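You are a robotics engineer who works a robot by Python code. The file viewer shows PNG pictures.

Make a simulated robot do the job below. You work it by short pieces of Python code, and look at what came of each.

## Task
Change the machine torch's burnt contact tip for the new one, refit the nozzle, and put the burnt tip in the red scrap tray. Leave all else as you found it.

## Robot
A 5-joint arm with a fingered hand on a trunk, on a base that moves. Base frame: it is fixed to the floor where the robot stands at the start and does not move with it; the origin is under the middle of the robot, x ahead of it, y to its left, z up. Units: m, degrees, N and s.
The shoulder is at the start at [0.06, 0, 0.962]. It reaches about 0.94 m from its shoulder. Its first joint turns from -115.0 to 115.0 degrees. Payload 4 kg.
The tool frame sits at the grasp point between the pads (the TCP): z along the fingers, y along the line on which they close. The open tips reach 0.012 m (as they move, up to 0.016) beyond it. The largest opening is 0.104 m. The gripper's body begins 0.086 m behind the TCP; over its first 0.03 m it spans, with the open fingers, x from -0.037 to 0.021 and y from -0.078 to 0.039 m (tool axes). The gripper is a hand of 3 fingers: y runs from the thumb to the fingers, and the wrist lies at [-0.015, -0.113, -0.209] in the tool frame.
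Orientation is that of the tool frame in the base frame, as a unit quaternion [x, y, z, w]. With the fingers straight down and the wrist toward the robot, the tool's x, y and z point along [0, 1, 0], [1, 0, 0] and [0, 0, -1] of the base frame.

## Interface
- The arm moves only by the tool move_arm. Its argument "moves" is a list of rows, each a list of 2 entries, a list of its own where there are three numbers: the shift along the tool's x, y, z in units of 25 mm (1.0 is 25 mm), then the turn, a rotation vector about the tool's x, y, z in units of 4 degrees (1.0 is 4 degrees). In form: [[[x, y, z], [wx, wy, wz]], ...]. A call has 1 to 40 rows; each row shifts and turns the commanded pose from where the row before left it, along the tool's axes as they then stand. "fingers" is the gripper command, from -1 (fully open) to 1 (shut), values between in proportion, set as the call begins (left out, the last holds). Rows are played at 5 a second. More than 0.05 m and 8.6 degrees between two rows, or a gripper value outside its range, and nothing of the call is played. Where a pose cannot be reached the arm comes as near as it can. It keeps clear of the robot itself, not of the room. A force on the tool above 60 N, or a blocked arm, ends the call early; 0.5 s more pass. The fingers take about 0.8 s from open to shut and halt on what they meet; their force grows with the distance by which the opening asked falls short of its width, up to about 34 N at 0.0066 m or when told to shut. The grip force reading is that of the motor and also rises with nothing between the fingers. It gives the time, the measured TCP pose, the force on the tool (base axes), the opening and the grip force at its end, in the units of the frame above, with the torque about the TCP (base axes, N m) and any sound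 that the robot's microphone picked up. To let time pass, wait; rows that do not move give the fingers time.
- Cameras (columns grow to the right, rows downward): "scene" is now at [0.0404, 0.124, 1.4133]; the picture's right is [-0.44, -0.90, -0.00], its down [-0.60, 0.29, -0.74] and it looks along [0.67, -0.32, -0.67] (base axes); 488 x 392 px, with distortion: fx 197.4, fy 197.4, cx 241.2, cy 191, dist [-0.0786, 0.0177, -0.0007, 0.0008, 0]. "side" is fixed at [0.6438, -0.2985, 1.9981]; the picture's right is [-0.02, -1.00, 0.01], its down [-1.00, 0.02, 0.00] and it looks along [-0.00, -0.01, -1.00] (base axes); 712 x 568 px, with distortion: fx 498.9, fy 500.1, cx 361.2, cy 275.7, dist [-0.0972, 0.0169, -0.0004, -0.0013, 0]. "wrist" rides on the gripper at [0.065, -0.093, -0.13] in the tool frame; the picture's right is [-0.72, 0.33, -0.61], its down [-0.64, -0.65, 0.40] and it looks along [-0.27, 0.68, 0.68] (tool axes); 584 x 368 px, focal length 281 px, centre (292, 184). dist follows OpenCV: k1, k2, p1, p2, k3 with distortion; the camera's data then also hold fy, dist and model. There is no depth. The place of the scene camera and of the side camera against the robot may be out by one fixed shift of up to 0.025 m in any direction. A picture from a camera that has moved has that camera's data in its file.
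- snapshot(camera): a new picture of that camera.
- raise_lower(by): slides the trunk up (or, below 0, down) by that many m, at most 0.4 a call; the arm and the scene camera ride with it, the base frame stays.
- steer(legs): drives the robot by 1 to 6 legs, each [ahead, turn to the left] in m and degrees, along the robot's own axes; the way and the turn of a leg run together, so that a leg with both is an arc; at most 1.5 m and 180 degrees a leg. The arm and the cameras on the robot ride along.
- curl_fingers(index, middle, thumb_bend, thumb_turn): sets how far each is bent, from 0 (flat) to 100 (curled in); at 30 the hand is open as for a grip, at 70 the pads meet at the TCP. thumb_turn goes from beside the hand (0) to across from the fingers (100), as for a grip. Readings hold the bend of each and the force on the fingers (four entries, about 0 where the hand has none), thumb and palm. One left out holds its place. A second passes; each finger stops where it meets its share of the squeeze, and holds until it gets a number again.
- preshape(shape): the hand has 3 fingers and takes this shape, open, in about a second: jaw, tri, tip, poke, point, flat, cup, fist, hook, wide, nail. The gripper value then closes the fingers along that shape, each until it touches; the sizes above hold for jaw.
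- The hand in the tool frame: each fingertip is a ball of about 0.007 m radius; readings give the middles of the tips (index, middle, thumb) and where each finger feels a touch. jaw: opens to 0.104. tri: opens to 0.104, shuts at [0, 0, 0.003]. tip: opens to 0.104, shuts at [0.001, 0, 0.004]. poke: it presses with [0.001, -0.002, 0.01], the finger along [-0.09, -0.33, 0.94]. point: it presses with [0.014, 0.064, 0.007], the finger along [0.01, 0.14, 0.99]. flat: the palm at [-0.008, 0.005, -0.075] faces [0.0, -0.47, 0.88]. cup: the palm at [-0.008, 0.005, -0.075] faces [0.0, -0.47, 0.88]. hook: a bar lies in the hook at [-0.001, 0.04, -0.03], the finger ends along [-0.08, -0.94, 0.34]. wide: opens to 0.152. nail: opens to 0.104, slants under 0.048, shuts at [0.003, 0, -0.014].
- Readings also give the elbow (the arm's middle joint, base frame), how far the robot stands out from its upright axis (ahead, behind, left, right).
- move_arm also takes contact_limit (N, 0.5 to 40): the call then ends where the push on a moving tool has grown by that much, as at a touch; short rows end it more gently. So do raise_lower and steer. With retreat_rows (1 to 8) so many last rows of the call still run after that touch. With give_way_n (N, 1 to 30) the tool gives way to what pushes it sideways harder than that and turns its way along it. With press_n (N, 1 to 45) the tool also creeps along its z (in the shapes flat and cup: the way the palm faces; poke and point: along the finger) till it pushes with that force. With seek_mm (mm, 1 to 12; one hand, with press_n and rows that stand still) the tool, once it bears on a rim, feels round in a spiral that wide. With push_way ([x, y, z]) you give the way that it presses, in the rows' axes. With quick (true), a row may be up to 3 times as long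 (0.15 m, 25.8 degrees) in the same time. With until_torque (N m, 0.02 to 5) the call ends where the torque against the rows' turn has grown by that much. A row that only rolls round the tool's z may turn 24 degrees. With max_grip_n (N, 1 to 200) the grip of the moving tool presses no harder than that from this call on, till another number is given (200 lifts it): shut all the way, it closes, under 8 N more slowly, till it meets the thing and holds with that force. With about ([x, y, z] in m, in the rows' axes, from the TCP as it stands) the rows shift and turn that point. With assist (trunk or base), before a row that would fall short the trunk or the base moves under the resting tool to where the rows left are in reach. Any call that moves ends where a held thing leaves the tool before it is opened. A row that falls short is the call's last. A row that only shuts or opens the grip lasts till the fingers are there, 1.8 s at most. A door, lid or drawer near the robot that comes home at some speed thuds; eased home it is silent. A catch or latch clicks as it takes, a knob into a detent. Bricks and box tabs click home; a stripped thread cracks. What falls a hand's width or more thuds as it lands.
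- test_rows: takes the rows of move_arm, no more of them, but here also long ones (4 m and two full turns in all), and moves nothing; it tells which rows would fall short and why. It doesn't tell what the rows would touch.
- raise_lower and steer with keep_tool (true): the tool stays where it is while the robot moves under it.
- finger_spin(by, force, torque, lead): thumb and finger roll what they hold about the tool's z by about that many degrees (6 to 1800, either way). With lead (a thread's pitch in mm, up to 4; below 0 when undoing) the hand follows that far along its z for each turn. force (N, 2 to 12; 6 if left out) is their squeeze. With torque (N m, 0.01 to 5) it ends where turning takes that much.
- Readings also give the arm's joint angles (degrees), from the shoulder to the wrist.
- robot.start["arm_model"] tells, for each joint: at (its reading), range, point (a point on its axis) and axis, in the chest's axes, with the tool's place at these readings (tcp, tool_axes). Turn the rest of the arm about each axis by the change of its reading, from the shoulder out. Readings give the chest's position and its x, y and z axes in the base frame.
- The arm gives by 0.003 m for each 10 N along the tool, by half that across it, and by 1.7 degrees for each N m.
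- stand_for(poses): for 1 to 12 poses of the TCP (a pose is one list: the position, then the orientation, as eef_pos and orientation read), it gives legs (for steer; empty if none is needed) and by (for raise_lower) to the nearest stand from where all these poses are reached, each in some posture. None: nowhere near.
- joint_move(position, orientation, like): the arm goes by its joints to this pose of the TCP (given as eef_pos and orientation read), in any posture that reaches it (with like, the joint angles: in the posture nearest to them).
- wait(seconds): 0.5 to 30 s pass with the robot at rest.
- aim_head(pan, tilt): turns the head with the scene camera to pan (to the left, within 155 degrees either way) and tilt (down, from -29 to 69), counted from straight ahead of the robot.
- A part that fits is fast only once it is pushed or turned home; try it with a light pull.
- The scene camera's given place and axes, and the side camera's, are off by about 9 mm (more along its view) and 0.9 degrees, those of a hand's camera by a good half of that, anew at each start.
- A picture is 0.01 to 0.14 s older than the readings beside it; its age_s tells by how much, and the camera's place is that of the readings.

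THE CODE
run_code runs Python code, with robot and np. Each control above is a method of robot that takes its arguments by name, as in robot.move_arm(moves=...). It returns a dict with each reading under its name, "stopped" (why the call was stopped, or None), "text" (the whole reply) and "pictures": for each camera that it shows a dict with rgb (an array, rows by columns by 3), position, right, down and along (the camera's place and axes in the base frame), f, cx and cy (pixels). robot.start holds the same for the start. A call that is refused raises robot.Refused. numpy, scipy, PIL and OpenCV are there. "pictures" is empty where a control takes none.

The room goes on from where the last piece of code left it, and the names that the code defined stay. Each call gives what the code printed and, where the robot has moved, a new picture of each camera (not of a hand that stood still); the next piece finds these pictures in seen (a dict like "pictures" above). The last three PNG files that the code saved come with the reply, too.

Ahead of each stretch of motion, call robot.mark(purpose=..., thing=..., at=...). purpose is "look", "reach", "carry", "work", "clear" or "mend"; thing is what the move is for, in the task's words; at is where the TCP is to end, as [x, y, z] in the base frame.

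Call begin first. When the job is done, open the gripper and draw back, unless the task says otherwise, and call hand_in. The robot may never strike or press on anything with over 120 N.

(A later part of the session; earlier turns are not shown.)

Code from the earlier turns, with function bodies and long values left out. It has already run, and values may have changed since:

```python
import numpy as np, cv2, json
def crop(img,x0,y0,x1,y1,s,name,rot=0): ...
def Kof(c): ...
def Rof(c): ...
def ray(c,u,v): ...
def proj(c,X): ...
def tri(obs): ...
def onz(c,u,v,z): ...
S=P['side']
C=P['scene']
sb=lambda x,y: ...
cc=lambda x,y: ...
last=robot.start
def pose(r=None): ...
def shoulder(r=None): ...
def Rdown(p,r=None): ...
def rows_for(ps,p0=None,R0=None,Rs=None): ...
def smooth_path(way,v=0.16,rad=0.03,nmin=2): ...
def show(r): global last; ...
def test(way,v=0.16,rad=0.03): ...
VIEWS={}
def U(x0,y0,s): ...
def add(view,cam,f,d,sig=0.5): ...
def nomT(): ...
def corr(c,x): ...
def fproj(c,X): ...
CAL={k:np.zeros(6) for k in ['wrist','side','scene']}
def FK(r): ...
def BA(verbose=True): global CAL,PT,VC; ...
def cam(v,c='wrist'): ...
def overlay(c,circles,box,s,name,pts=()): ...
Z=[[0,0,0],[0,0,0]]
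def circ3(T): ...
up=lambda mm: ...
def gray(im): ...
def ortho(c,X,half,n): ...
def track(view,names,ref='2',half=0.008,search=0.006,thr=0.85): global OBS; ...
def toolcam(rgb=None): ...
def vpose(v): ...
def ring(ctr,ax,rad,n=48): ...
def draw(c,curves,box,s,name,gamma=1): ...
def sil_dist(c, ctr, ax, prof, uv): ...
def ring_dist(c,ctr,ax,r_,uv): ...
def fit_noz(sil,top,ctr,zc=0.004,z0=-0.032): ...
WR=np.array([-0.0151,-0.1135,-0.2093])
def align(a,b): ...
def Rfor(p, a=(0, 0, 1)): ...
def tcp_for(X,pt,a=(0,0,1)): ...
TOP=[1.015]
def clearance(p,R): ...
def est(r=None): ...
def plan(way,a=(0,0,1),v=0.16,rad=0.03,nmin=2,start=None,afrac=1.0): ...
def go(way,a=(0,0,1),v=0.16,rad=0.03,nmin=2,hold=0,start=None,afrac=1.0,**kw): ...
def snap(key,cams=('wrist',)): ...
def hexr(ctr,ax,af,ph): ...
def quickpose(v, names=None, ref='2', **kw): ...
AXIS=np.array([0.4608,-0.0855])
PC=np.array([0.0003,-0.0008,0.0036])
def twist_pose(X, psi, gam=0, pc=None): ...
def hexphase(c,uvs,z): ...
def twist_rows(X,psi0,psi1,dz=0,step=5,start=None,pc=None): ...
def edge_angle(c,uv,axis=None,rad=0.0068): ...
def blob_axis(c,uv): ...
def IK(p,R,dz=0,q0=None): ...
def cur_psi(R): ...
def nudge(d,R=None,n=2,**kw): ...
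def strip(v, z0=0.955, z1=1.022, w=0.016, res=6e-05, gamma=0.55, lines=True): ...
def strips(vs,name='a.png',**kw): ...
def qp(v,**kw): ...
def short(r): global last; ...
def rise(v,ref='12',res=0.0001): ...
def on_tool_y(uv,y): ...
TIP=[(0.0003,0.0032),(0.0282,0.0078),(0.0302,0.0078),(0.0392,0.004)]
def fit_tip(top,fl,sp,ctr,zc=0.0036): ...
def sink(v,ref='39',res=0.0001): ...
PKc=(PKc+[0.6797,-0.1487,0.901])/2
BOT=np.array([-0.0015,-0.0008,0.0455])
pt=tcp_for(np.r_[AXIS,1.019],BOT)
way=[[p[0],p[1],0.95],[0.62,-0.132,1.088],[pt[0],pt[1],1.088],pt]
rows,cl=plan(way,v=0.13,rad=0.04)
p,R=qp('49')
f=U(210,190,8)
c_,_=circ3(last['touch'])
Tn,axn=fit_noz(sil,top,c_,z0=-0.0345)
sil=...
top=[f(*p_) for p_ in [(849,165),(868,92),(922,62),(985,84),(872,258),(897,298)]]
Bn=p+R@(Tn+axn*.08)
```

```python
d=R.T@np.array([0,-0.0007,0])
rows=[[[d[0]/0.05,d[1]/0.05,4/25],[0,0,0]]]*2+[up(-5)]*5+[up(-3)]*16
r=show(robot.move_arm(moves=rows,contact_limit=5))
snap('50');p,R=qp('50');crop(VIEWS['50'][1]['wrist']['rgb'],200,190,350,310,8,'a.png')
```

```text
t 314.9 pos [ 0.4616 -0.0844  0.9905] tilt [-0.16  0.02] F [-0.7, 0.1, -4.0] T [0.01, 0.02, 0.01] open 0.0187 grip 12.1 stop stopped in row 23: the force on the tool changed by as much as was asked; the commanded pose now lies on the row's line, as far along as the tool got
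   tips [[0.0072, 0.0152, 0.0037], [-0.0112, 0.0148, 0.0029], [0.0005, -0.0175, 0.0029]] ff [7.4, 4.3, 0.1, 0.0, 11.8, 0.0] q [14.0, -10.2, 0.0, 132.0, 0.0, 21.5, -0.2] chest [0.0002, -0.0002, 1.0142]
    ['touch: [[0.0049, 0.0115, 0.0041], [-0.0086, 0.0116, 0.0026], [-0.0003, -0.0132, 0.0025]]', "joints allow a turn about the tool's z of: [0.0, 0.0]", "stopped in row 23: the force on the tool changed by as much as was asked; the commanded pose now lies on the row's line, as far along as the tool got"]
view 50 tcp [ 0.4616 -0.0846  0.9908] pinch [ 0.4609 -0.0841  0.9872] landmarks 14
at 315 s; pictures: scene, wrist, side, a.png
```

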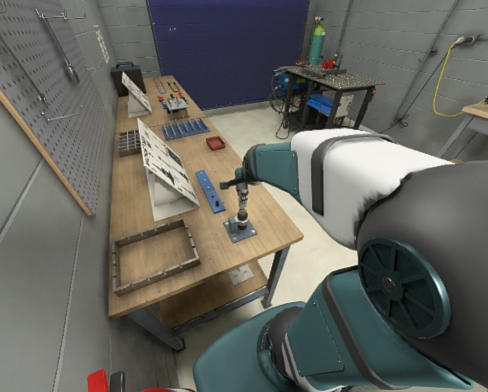

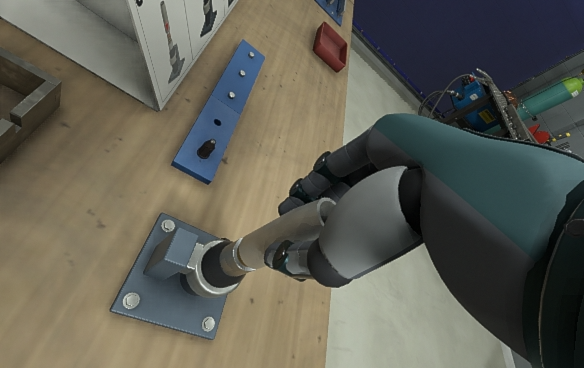

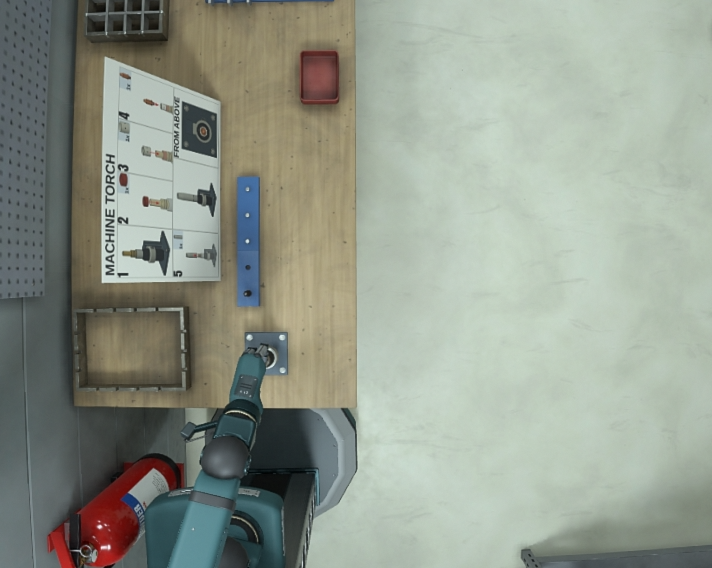

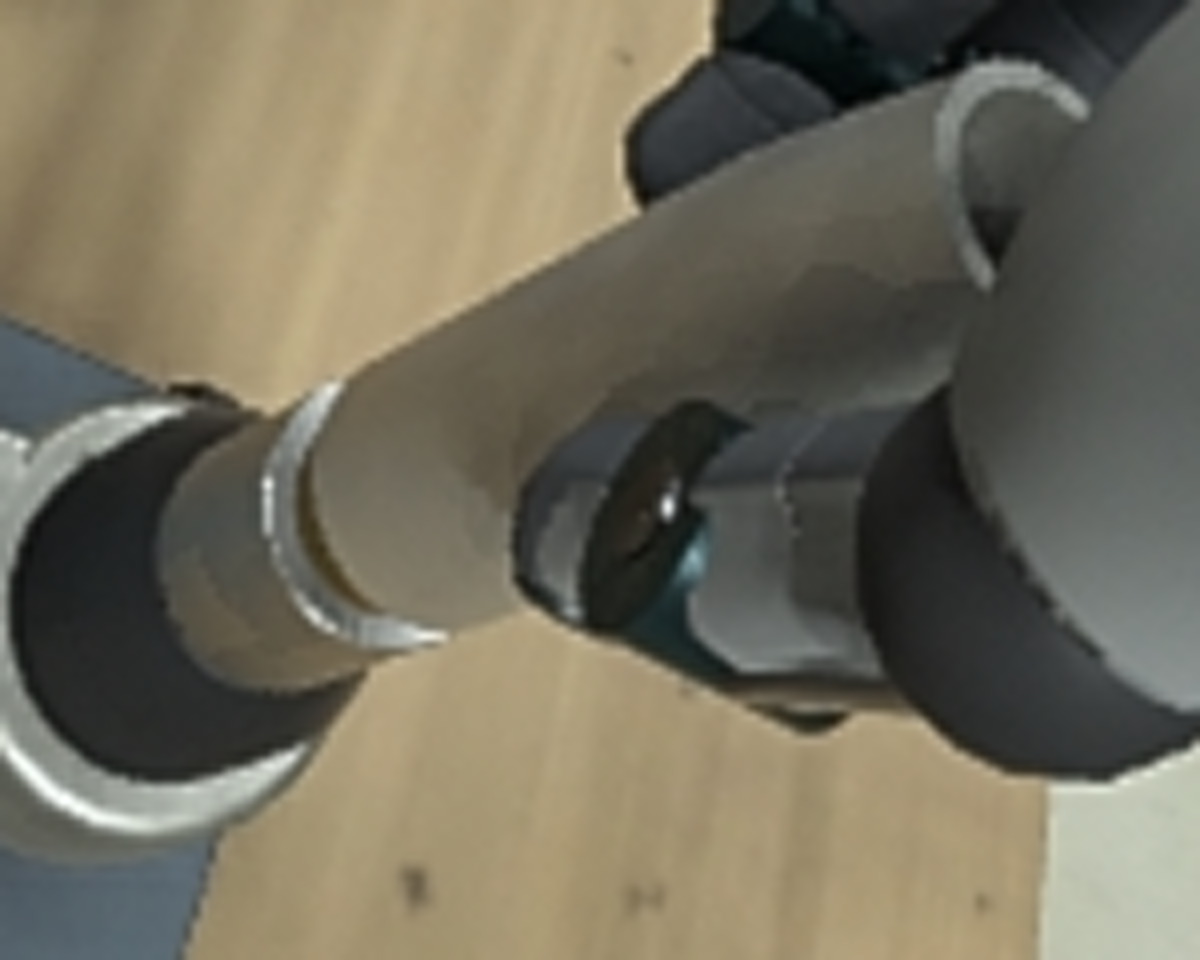

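```python
robot.mark(purpose="work",thing="nozzle",at=[0.4616,-0.0846,0.98])
r=show(robot.move_arm(moves=[Z]+[up(-1.5)]*12+[Z,Z],contact_limit=24,max_grip_n=24))
snap('51');p,R=qp('51');crop(VIEWS['51'][1]['wrist']['rgb'],200,180,350,300,8,'a.png')
strips(['3','50','51'],'b.png',z0=0.895,z1=1.03,w=0.022,res=0.00011,gamma=0.8)
```

```text
t 318.1 pos [ 0.4621 -0.0854  0.9799] tilt [-0.02 -0.16] F [-3.4, 4.2, 16.4] T [0.02, 0.08, 0.01] open 0.0168 grip 24.3 stop None
   tips [[0.0065, 0.015, 0.0039], [-0.0112, 0.0148, 0.0029], [0.0005, -0.0175, 0.0029]] ff [16.5, 8.8, 0.1, 0.0, 26.7, 0.0] q [14.0, -9.1, 0.0, 133.0, 0.0, 19.0, -0.2] chest [-0.0005, 0.0002, 1.0137]
    ['mean force: [-2.61, 3.44, 15.9]', 'touch: [[0.004, 0.0098, 0.0034], [-0.0082, 0.0109, 0.0036], [0.0001, -0.0126, 0.0027]]', "joints allow a turn about the tool's z of: [0.0, 0.0]", 'heard: snap']
view 51 tcp [ 0.462  -0.0851  0.9797] pinch [ 0.4613 -0.0846  0.9761] landmarks 14
at 318 s; pictures: scene, wrist, side, a.png, b.png
```

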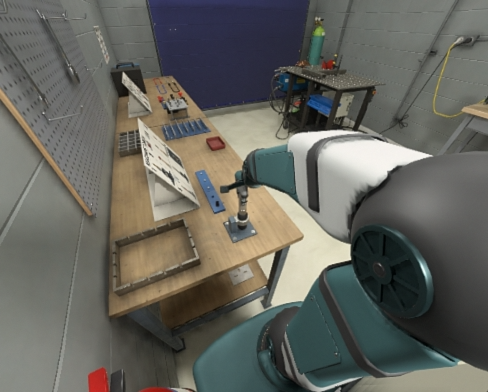

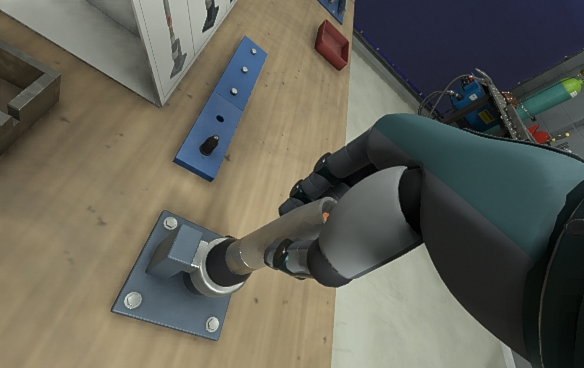

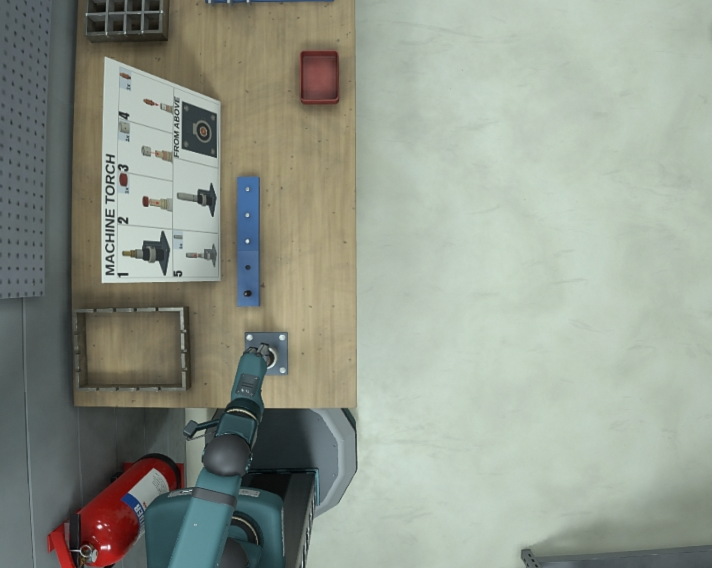

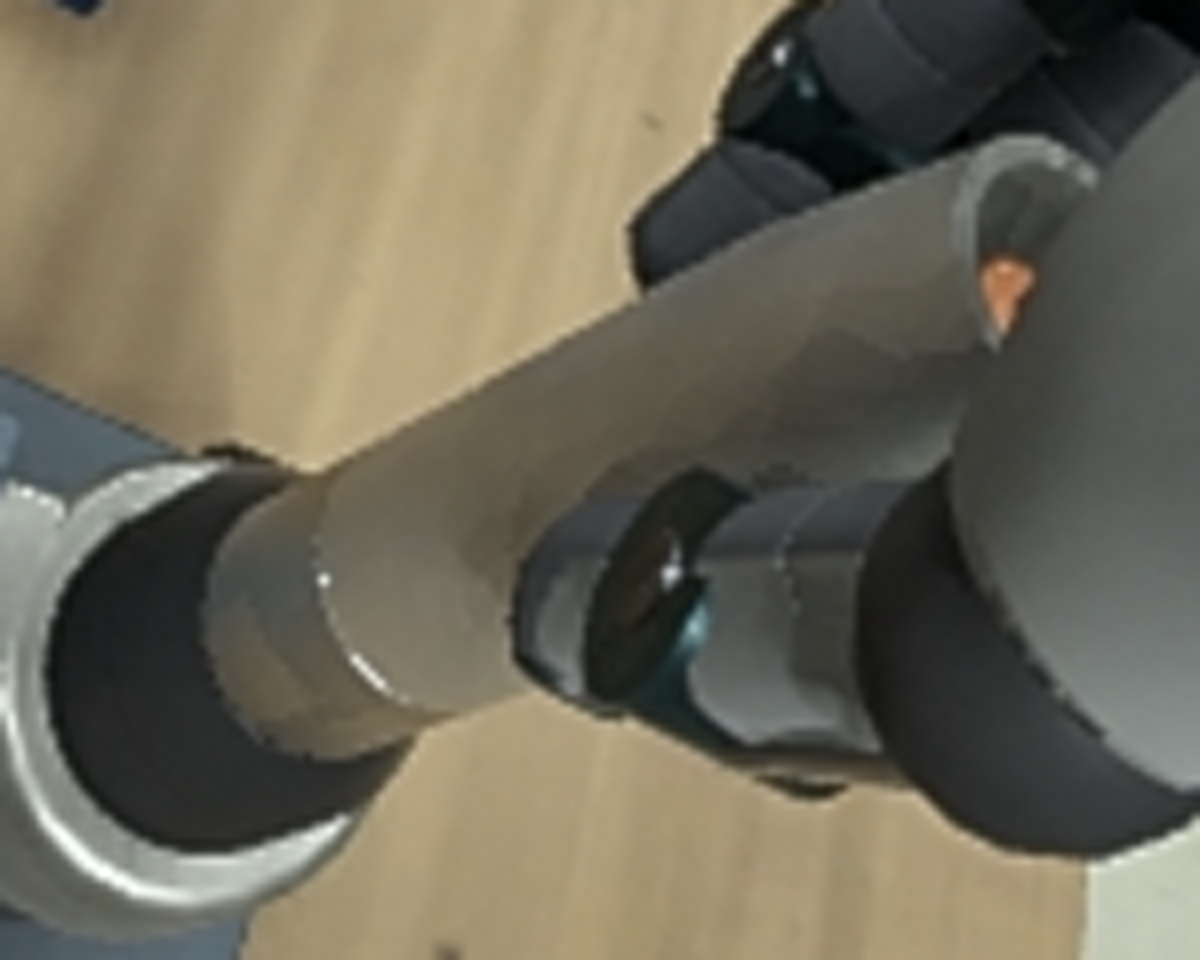

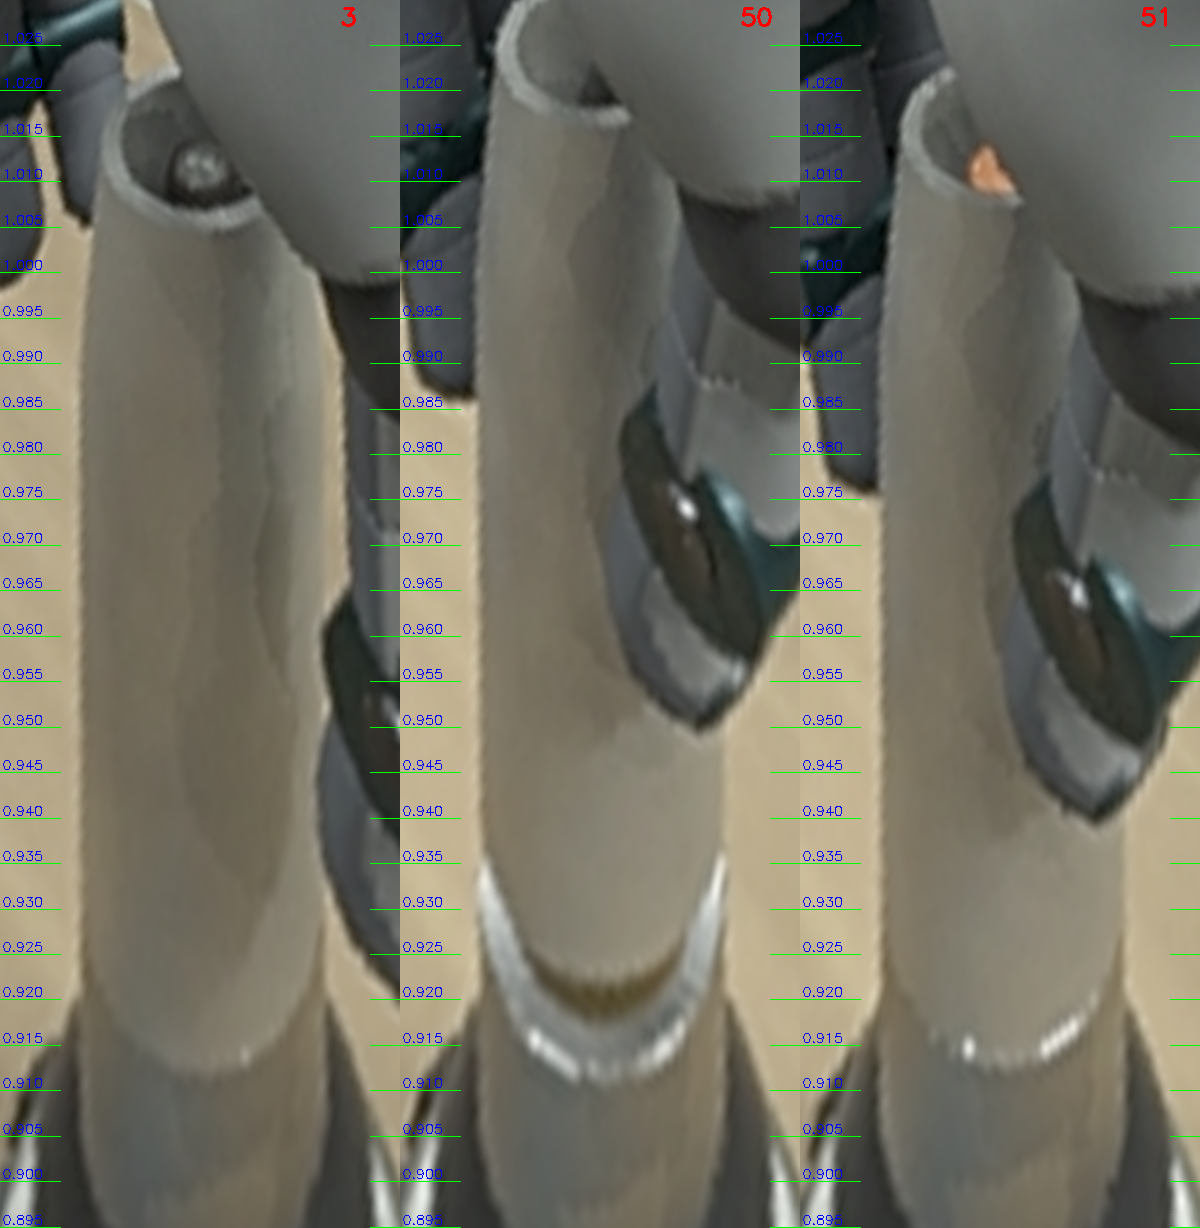

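```python
r=show(robot.move_arm(moves=[up(2.5),up(2.5),up(2),Z,Z]))
robot.mark(purpose="clear",thing="nozzle",at=[0.462,-0.085,1.05])
r=short(robot.move_arm(moves=[Z],fingers=0.0))
snap('52');p,R=qp('52')
strips(['3','51','52'],'b.png',z0=0.895,z1=1.03,w=0.022,res=0.00011,gamma=0.8)
TOP[0]=1.016
# where the burnt tip stands, from earlier close views
print(onz(cam('35'),273.5,334.5,0.8612),onz(cam('36'),276,328.5,0.8612))
crop(VIEWS['36'][1]['wrist']['rgb'],220,300,300,365,12,'a.png')
for g in [0,6,10]:
    a=np.array([0,-np.sin(np.radians(g)),np.cos(np.radians(g))]);q=tcp_for([0.6025,-0.0386,0.8435],PC,a);print(g,q.round(4),clearance(q,Rfor(q,a)),(q+Rfor(q,a)@WR).round(3))
```

```text
t 319.1 pos [ 0.4622 -0.084   0.9817] tilt [-0.25 -0.05] F [0.9, 2.5, 0.8] T [0.02, -0.03, -0.01] open 0.0163 grip 24.4 stop None
   tips [[0.0065, 0.015, 0.0039], [-0.0112, 0.0148, 0.0029], [0.0005, -0.0175, 0.0029]] ff [16.8, 8.7, 0.0, 0.1, 22.7, 0.1] q [14.0, -9.5, 0.0, 133.0, 0.0, 19.6, -0.2] chest [0.0007, 0.0011, 1.0139]
    ['mean force: [0.47, 2.86, 0.9]', 'touch: [[0.0042, 0.0107, 0.0032], [-0.008, 0.0109, 0.0028], [0.0005, -0.0131, 0.0029]]', "joints allow a turn about the tool's z of: [0.0, 0.0]"]
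t 320.4 [0.4614, -0.0842, 0.9799] F [0.29, 0.4, 0.7] open 0.0521 grip 0.0 | None | []
view 52 tcp [ 0.4615 -0.0847  0.9797] pinch [ 0.4608 -0.0842  0.9761] landmarks 14
[ 0.60192084 -0.04053226  0.8612    ] [ 0.60217197 -0.03991928  0.8612    ]
0 [ 0.6033 -0.039   0.8471] (0.007, 'wrist') [ 0.489 -0.043  1.056]
6 [ 0.6029 -0.0389  0.8472] (-0.005, 'wrist') [ 0.467 -0.04   1.043]
10 [ 0.6026 -0.0389  0.8472] (-0.008, 'wrist') [ 0.454 -0.039  1.034]
at 320 s; pictures: scene, wrist, side, b.png, a.png
```

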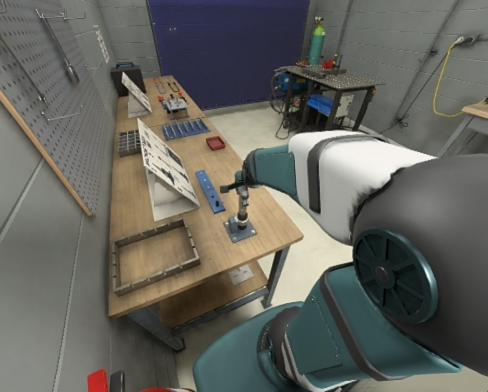

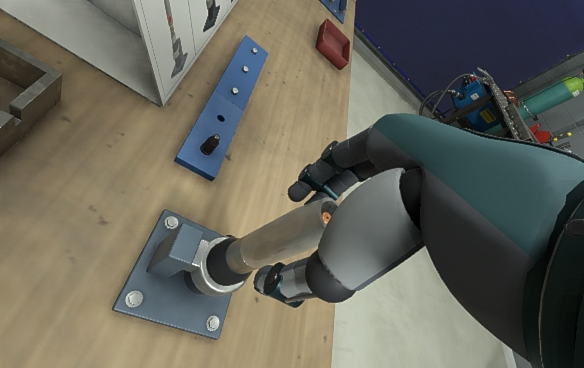

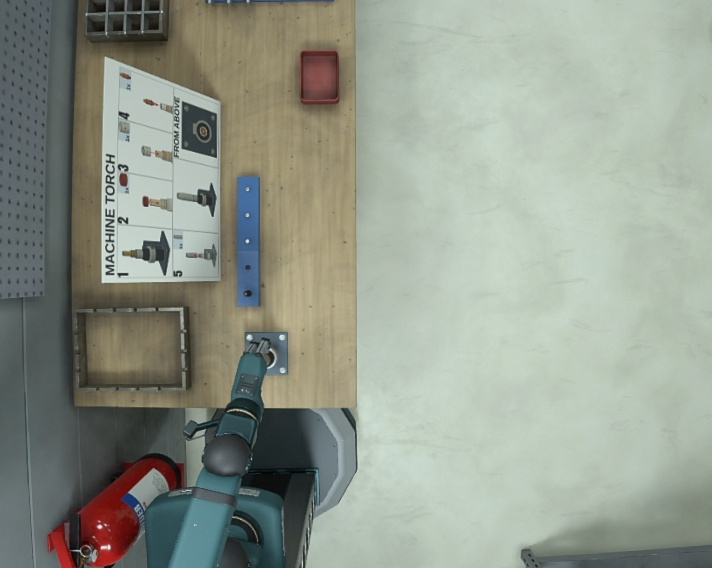

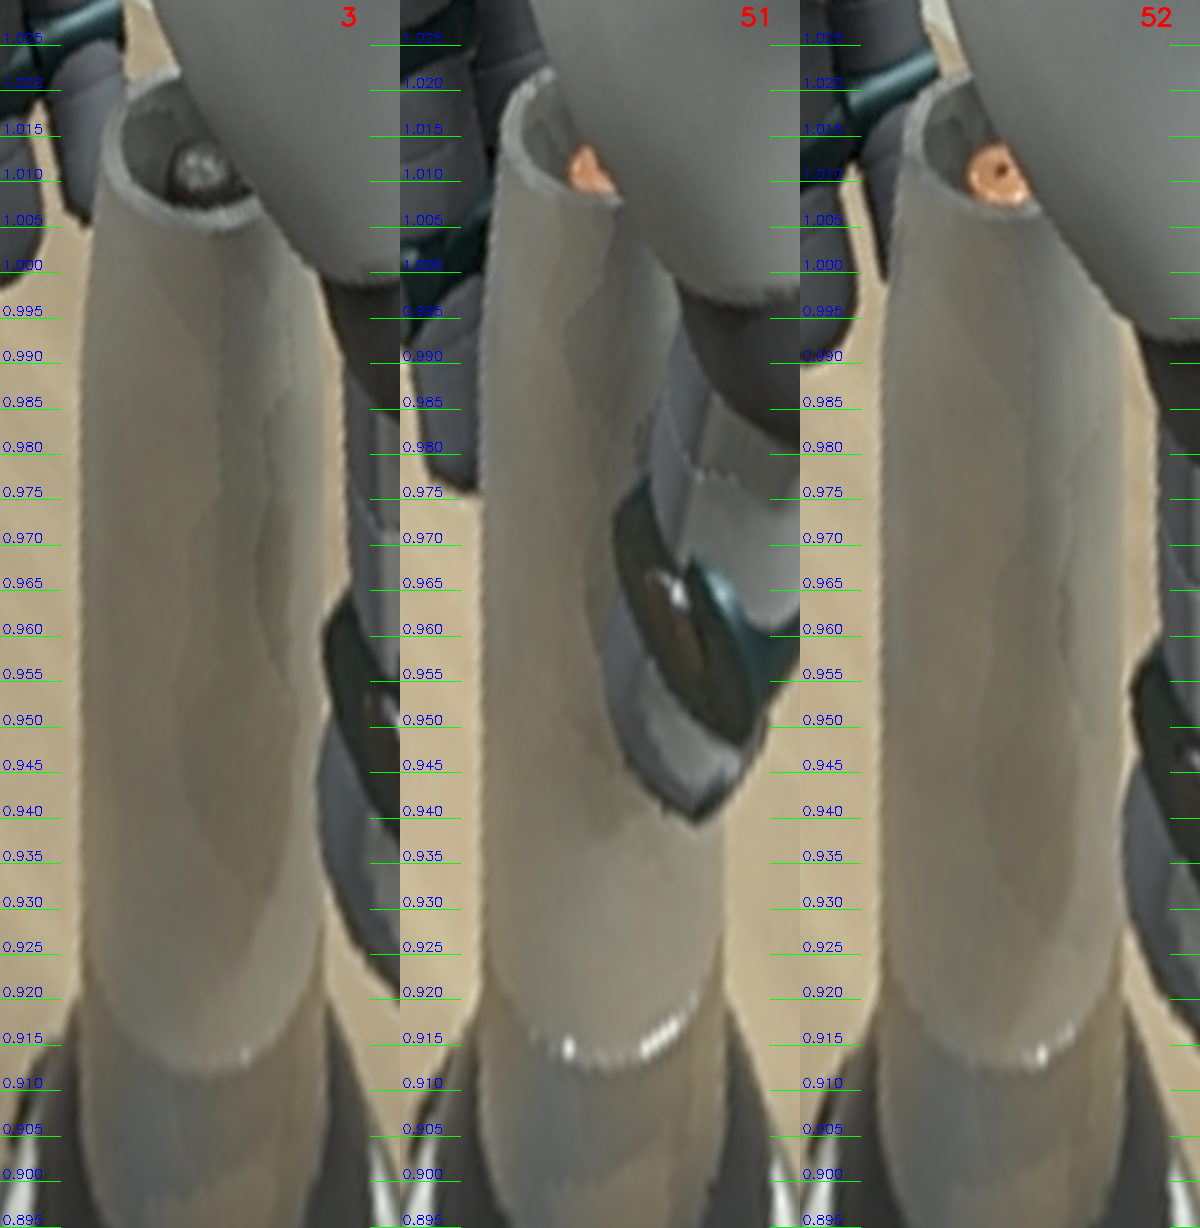

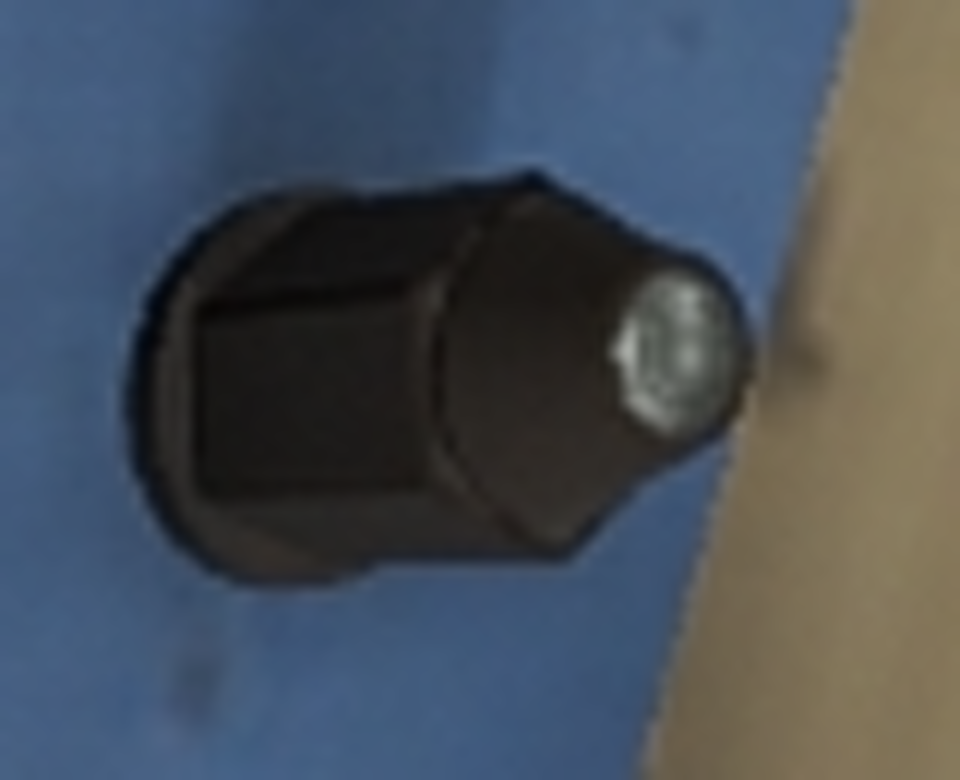

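```python
g=np.radians(8);A8=np.array([0,np.sin(g),np.cos(g)])
BT=np.array([0.6023,-0.0395,0.8445])
q=tcp_for(BT,[0.0005,-0.001,0.0036],A8);print(q,clearance(q,Rfor(q,A8)))
st=((2*p+est()[0])/3,est()[1])
way=[[p[0],p[1],1.065],[0.60,-0.04,1.05],[q[0],q[1],0.93]]
ps=smooth_path([st[0]]+way,0.15,0.04)
L=np.clip((ps[:,0]-0.47)/0.12,0,1);Rs=[Rfor(x,np.array([0,0,1])*(1-t)+A8*t) for x,t in zip(ps,L)]
print(min(clearance(x,R_) for x,R_ in zip(ps,Rs)))
robot.mark(purpose="reach",thing="burnt contact tip",at=[float(a) for a in q])
r=short(robot.move_arm(moves=rows_for(ps,*st,Rs)))
r=short(robot.preshape(shape='tip'))
snap('53');p,R=qp('53',names=['peg1','peg2','peg3','rackNL','rackNR','rackSL','rackSR'],thr=0.8)
r=go([[q[0],q[1],0.885],q],A8,v=0.08,rad=0.01,start=((2*p+est()[0])/3,est()[1]),fingers=0.45)
snap('54');p,R=qp('54',names=['peg1','peg2','peg3','rackNL','rackNR','rackSL','rackSR'],thr=0.8)
print('tip in tool',(R.T@(BT-p)).round(4))
draw(cam('54'),[ring(np.r_[BT[:2],0.8612-h],[0,0,1],r_) for h,r_ in TIP[:2]],(220,190,330,290),10,'a.png',gamma=0.6);
```

```text
[ 0.60373199 -0.04015066  0.84792579] (0.031, 'wrist')
(0.03, 'thumb')
t 323.1 [0.6059, -0.0401, 0.9289] F [-0.6, -0.7, 0.0] open 0.0518 grip 0.1 | None | []
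t 324.0 [0.6052, -0.0397, 0.9301] F [0.2, 1.5, 0.0] open 0.0948 grip 0.1 | None | []
view 53 tcp [ 0.6044 -0.0407  0.9298] pinch [ 0.6032 -0.0403  0.9263] landmarks 5
rows 7 clearance (0.031, 'wrist')
t 326.1 pos [ 0.6049 -0.0399  0.8489] tilt [-7.73  0.89] F [0.3, -0.1, 0.4] T [0.02, 0.0, 0.03] open 0.0261 grip 0.0 stop None
   tips [[0.0008, 0.0156, 0.0026], [-0.0086, -0.0045, -0.0478], [0.0001, -0.0186, 0.0018]] ff [0.0, 0.1, 0.1, 0.0, 0.1, 0.0] q [5.8, 27.1, 0.0, 108.7, 0.0, 15.0, 0.0] chest [0.0005, 0.0008, 1.014]
    ["joints allow a turn about the tool's z of: [0.0, 0.0]"]
view 54 tcp [ 0.6036 -0.0405  0.8491] pinch [ 0.6024 -0.0401  0.8456] landmarks 5
tip in tool [ 0.0009 -0.0008  0.0048]
at 326 s; pictures: scene, wrist, side, a.png
```

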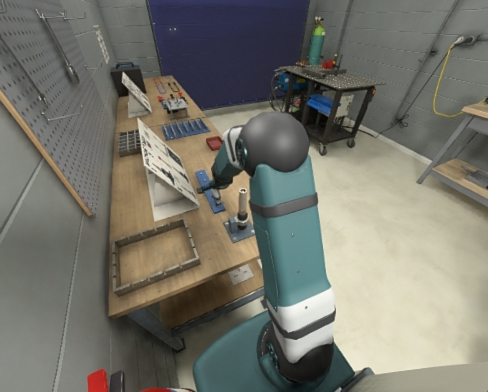

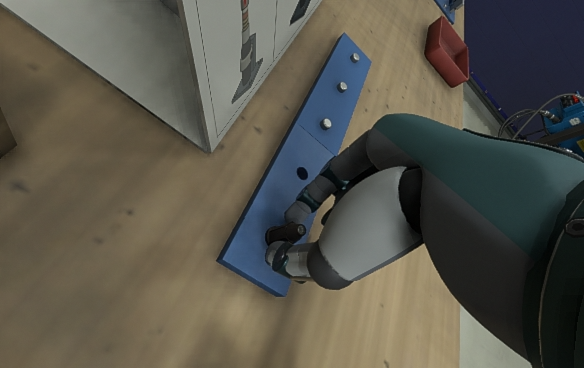

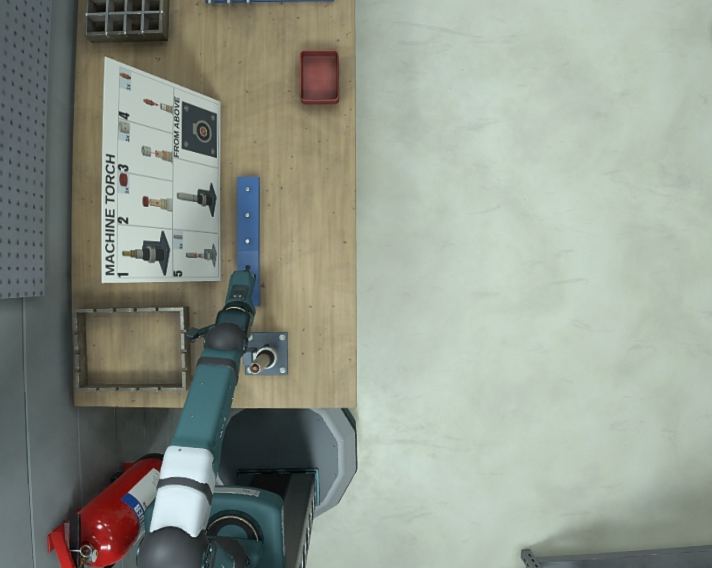

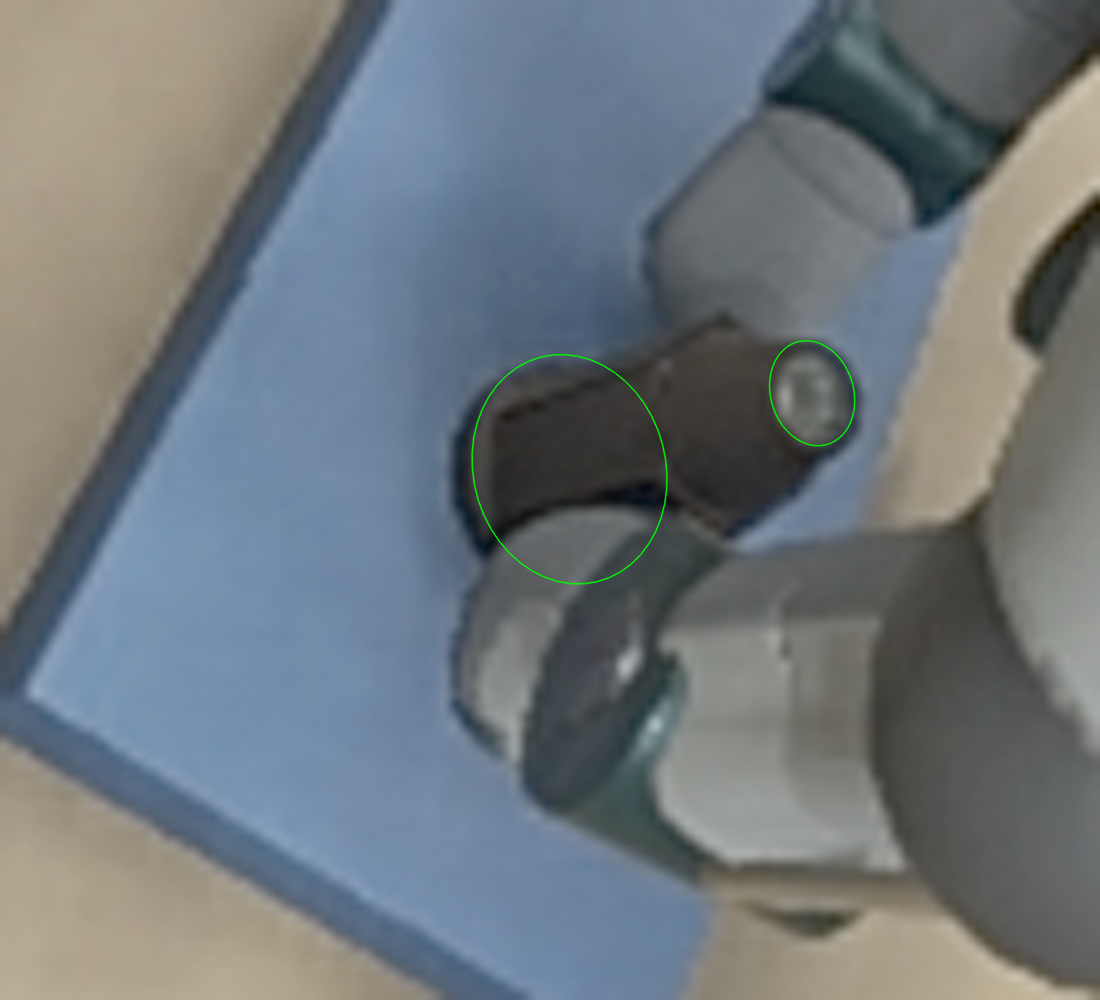

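```python
r=show(robot.move_arm(moves=[Z,Z],fingers=1,max_grip_n=7))
assert r['opening']>0.003
robot.mark(purpose="carry",thing="burnt contact tip",at=[0.60,-0.04,1.09])
r=go([[p[0],p[1],0.92],[0.60,-0.04,1.09]],A8,v=0.12,rad=0.02,start=((2*p+est()[0])/3,est()[1]))
snap('55',('wrist','side'))
robot.mark(purpose="look",thing="floor behind the robot",at=[0.60,-0.04,1.09])
r=short(robot.aim_head(pan=150,tilt=52))
snap('56',('scene',))
crop(VIEWS['56'][1]['scene']['rgb'],0,0,488,392,2.5,'a.png')
crop(VIEWS['55'][1]['side']['rgb'],20,380,400,568,4,'b.png')
```

```text
t 328.0 pos [ 0.6053 -0.0399  0.8494] tilt [-7.57  0.88] F [0.9, 0.4, 0.4] T [-0.01, -0.02, -0.02] open 0.0069 grip 6.8 stop None
   tips [[0.0015, 0.0102, 0.0044], [-0.0082, -0.0026, -0.0527], [0.0004, -0.0125, 0.0036]] ff [6.4, 0.0, 0.1, 0.1, 6.1, 0.0] q [5.8, 27.0, 0.0, 108.7, 0.0, 15.0, 0.0] chest [0.0006, 0.0008, 1.014]
    ['mean force: [-0.2, -0.05, 0.35]', 'touch: [[-0.0001, 0.0068, 0.0042], -, [0.0, -0.0073, 0.003]]', "joints allow a turn about the tool's z of: [0.0, 0.0]"]
rows 12 clearance (0.035, 'flange')
t 330.8 pos [ 0.5998 -0.0408  1.0902] tilt [-8.05  0.89] F [0.6, 0.3, -0.6] T [0.0, 0.05, 0.0] open 0.0073 grip 7.3 stop None
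   tips [[0.0018, 0.0099, 0.0044], [-0.0081, -0.0022, -0.0587], [0.001, -0.0131, 0.0026]] ff [6.1, 0.0, 0.0, 0.1, 6.0, 0.0] q [5.9, 11.3, 0.0, 89.0, 0.0, 50.9, 0.0] chest [0.0007, 0.0008, 1.014]
    ['touch: [[0.0013, 0.0058, 0.004], -, [0.0012, -0.0067, 0.0032]]', "joints allow a turn about the tool's z of: [0.0, 0.0]"]
t 333.8 [0.6, -0.0409, 1.0898] F [0.2, -0.7, -0.2] open 0.0073 grip 6.9 | None | ['touch: [[0.0016, 0.0052, 0.0039], -, [0.0018, -0.0069, 0.0031]]']
at 334 s; pictures: scene, wrist, side, a.png, b.png
```

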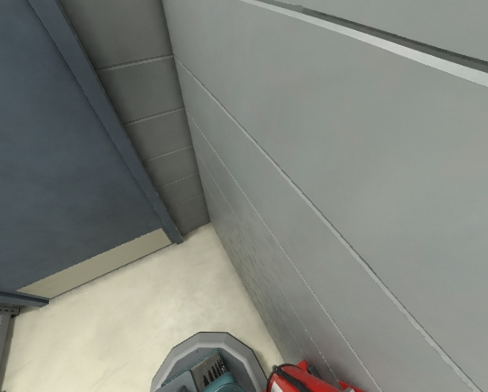

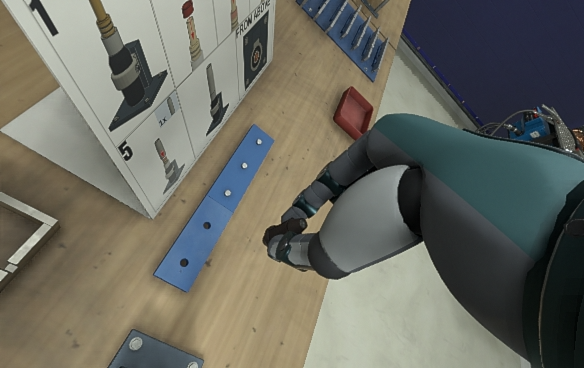

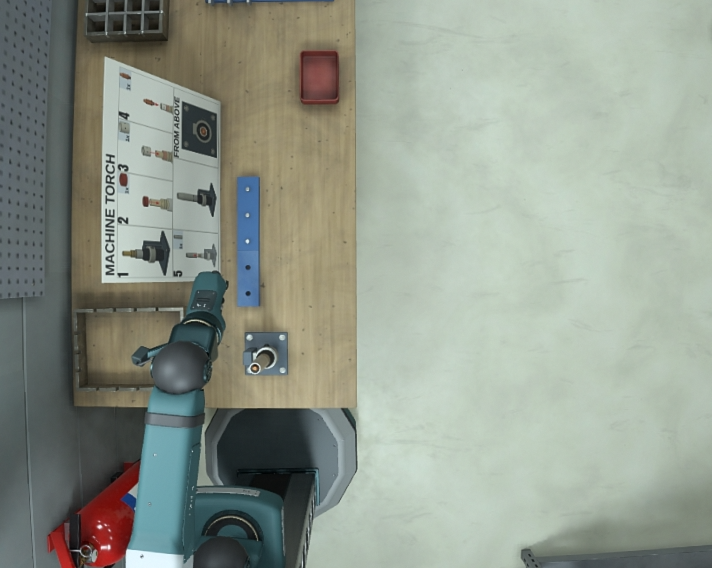

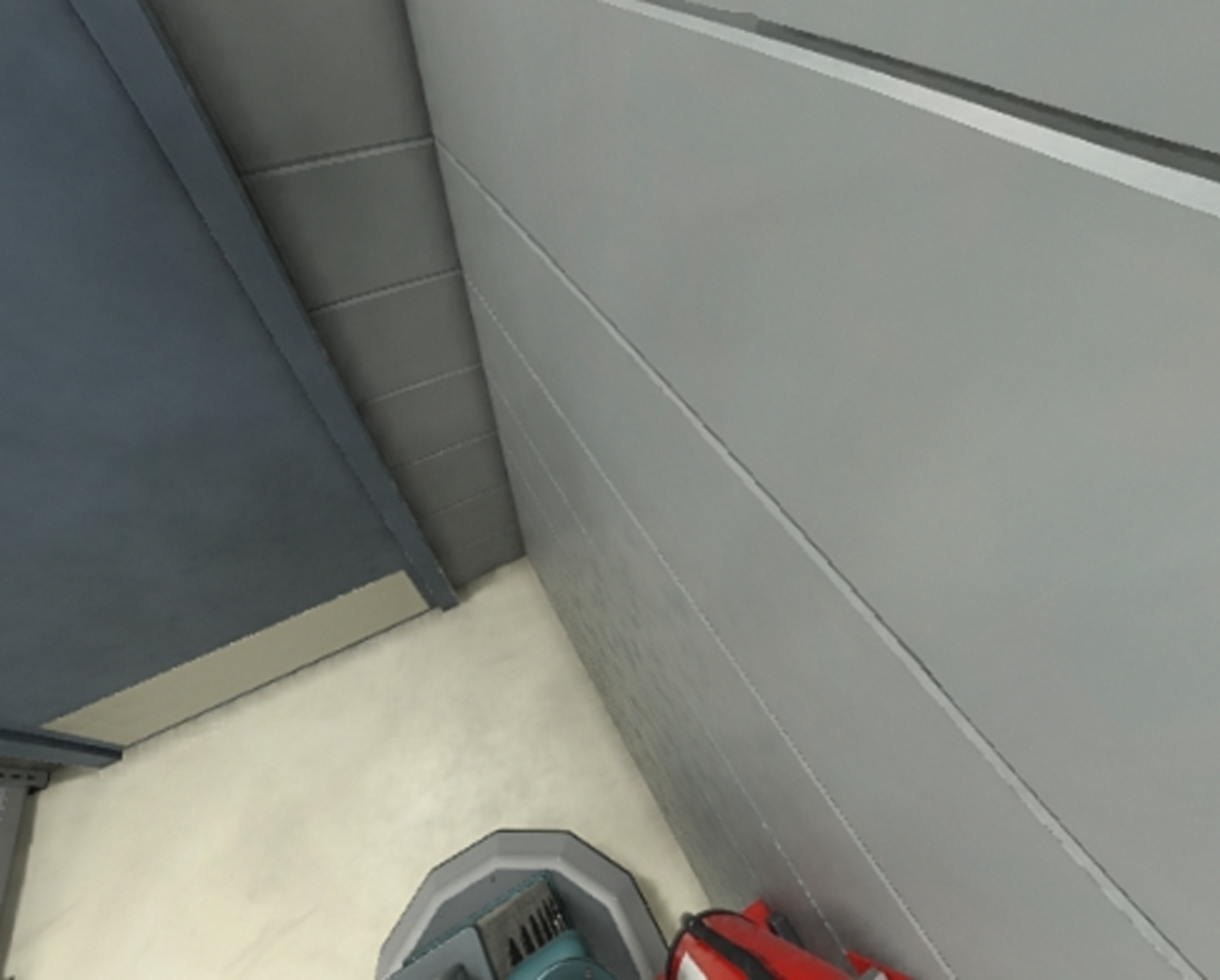

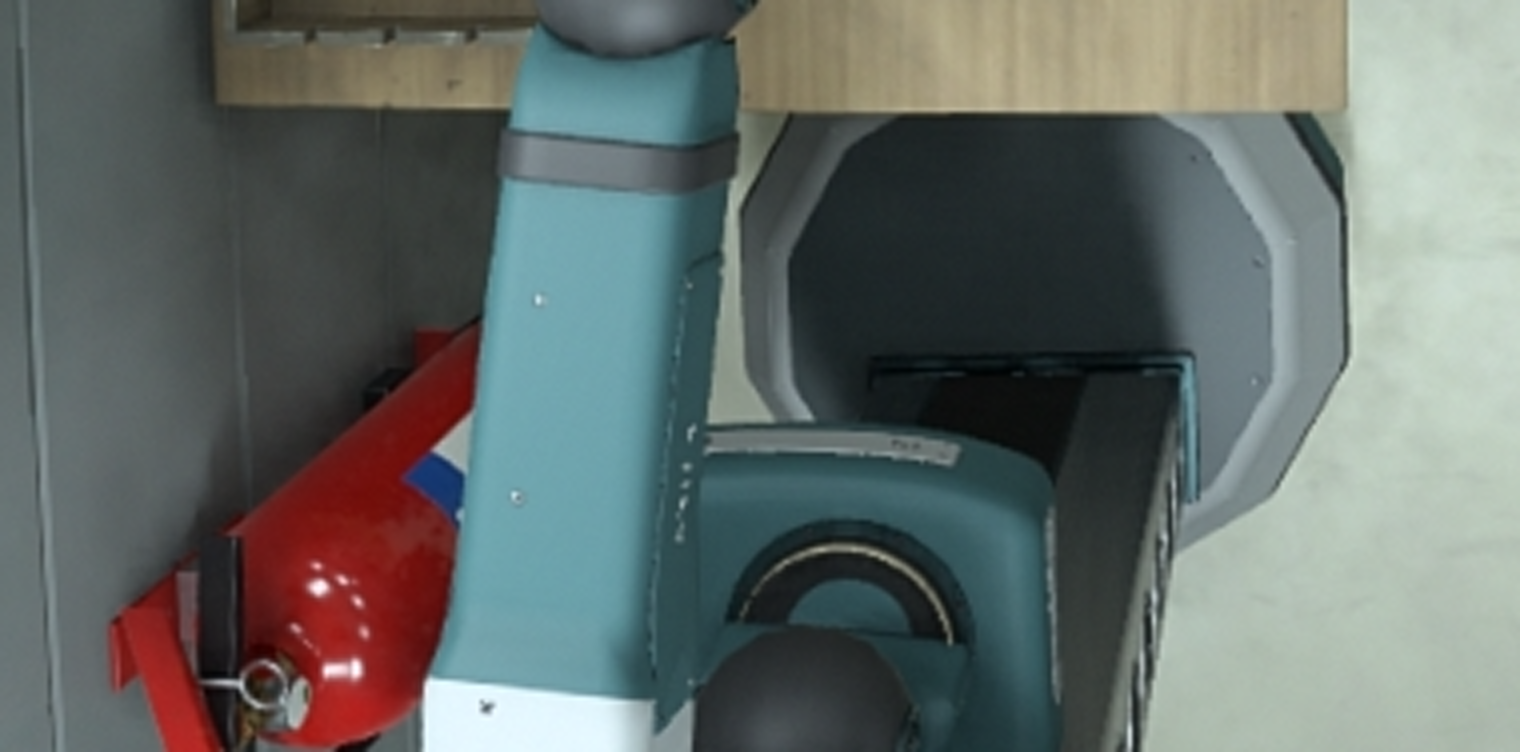

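```python
cb=corr(VIEWS['56'][1]['scene'],CAL['scene']);f=U(0,0,2.5)
for n,uv in dict(corner=(527,556),doorR=(445,609),doorL=(122,757),shelf=(45,788),shelf2=(8,975),wall=(700,890)).items(): print(n,onz(cb,*f(*uv),0).round(2))
cs=corr(S,CAL['side']);c0=corr(C,CAL['scene'])
print('bench corner',onz(cs,356,407,0.821).round(3),'edge far',onz(cs,354,5,0.821).round(3),'back',onz(cs,73,405,0.821).round(3))
print('leg',onz(c0,*U(0,0,3)(802,917),0).round(3),onz(c0,*U(0,0,3)(820,905),0).round(3))
print('shelf post',onz(cs,523,551,0).round(2),onz(cs,523,551,0.15).round(2))
f4=U(20,380,4)
for z in (0.85,0.9,0.95,1.0): print('ext top',z,onz(cs,*f4(275,690),z).round(3),onz(cs,*f4(330,745),z-0.1).round(3))
print('ext bottom',tri([(cs,160,473),(cb,*f(735,960))]))
crop(S['rgb'],290,40,350,115,10,'a.png')
crop(VIEWS['46'][1]['wrist']['rgb'],275,15,350,105,10,'b.png')
```

```text
corner [-0.93  0.4   0.  ]
doorR [-0.89  0.1   0.  ]
doorL [-0.9  -0.81  0.  ]
shelf [-0.92 -0.98  0.  ]
shelf2 [-0.55 -0.99  0.  ]
wall [0.05 0.37 0.  ]
bench corner [ 0.329 -0.284  0.821] edge far [ 1.285 -0.3    0.821] back [0.342 0.395 0.821]
leg [ 0.341 -0.22   0.   ] [ 0.345 -0.268 -0.   ]
shelf post [-0.53 -0.97  0.  ] [-0.44 -0.92  0.15]
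ext top 0.85 [-0.008  0.363  0.85 ] [-0.102  0.385  0.75 ]
ext top 0.9 [0.02  0.334 0.9  ] [-0.072  0.358  0.8  ]
ext top 0.95 [0.049 0.306 0.95 ] [-0.042  0.331  0.85 ]
ext top 1.0 [0.077 0.278 1.   ] [-0.012  0.304  0.9  ]
ext bottom (array([0.06412362, 0.30876469, 0.53101179]), [0.004723302091089628, 0.004723302091089732])
at 334 s; pictures: a.png, b.png
```

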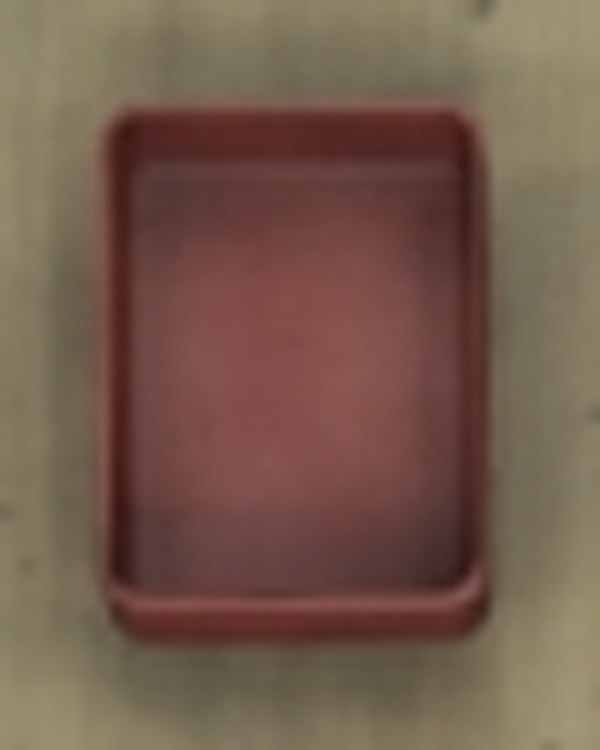

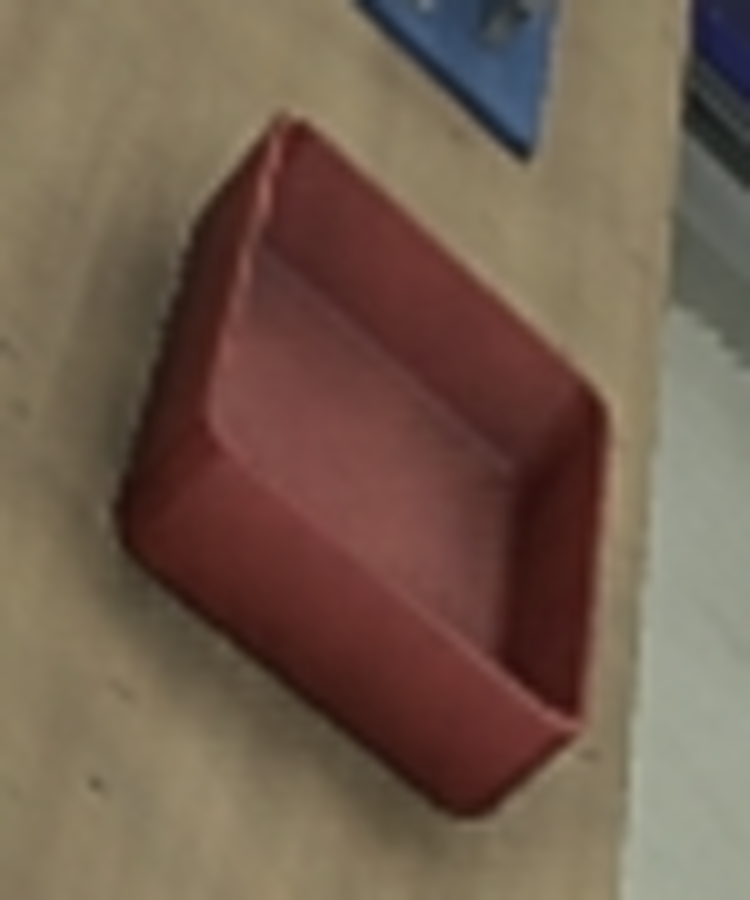

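```python
ft=U(290,40,10);fw=U(275,15,10)
TR=[]
for a,b in [((115,112),(287,118)),((478,112),(606,405)),((482,592),(583,725)),((115,592),(211,425))]:
    X,e=tri([(cs,*ft(*a)),(cam('46'),*fw(*b))]);TR.append(X);print(X.round(3),np.round(e,4))
TRAY=np.mean(TR,0);print('tray',TRAY)
robot.mark(purpose="carry",thing="burnt contact tip",at=[float(TRAY[0]),float(TRAY[1]),0.853])
r=short(robot.steer(legs=[[-0.28,0],[0,-90]]));print(r['robot x, y, heading'],r['chest position'],r['stands out'])
r=short(robot.aim_head(pan=35,tilt=42))
```

```text
[ 1.162 -0.173  0.846] [0.0003 0.0003]
[ 1.16  -0.258  0.848] [0.0003 0.0003]
[ 1.045 -0.256  0.85 ] [0.0008 0.0008]
[ 1.047 -0.172  0.847] [0.0005 0.0005]
tray [ 1.1032388  -0.21483891  0.84790332]
t 339.5 [-0.328, -0.5998, 1.0889] F [0.0, -0.1, 0.4] open 0.0073 grip 7.4 | None | ['touch: [[0.0013, 0.0057, 0.0038], -, [0.0011, -0.006, 0.0039]]']
[-0.2764, 0.0004, -90.7] [-0.2797, -0.0, 1.0125] [0.655, 0.286, 0.326, 0.326]
t 341.8 [-0.3274, -0.6, 1.0905] F [-0.7, -0.1, -1.3] open 0.0073 grip 7.0 | None | ['touch: [[0.0012, 0.0064, 0.0044], -, [0.0007, -0.0056, 0.003]]']
at 342 s; pictures: scene, wrist, side
```

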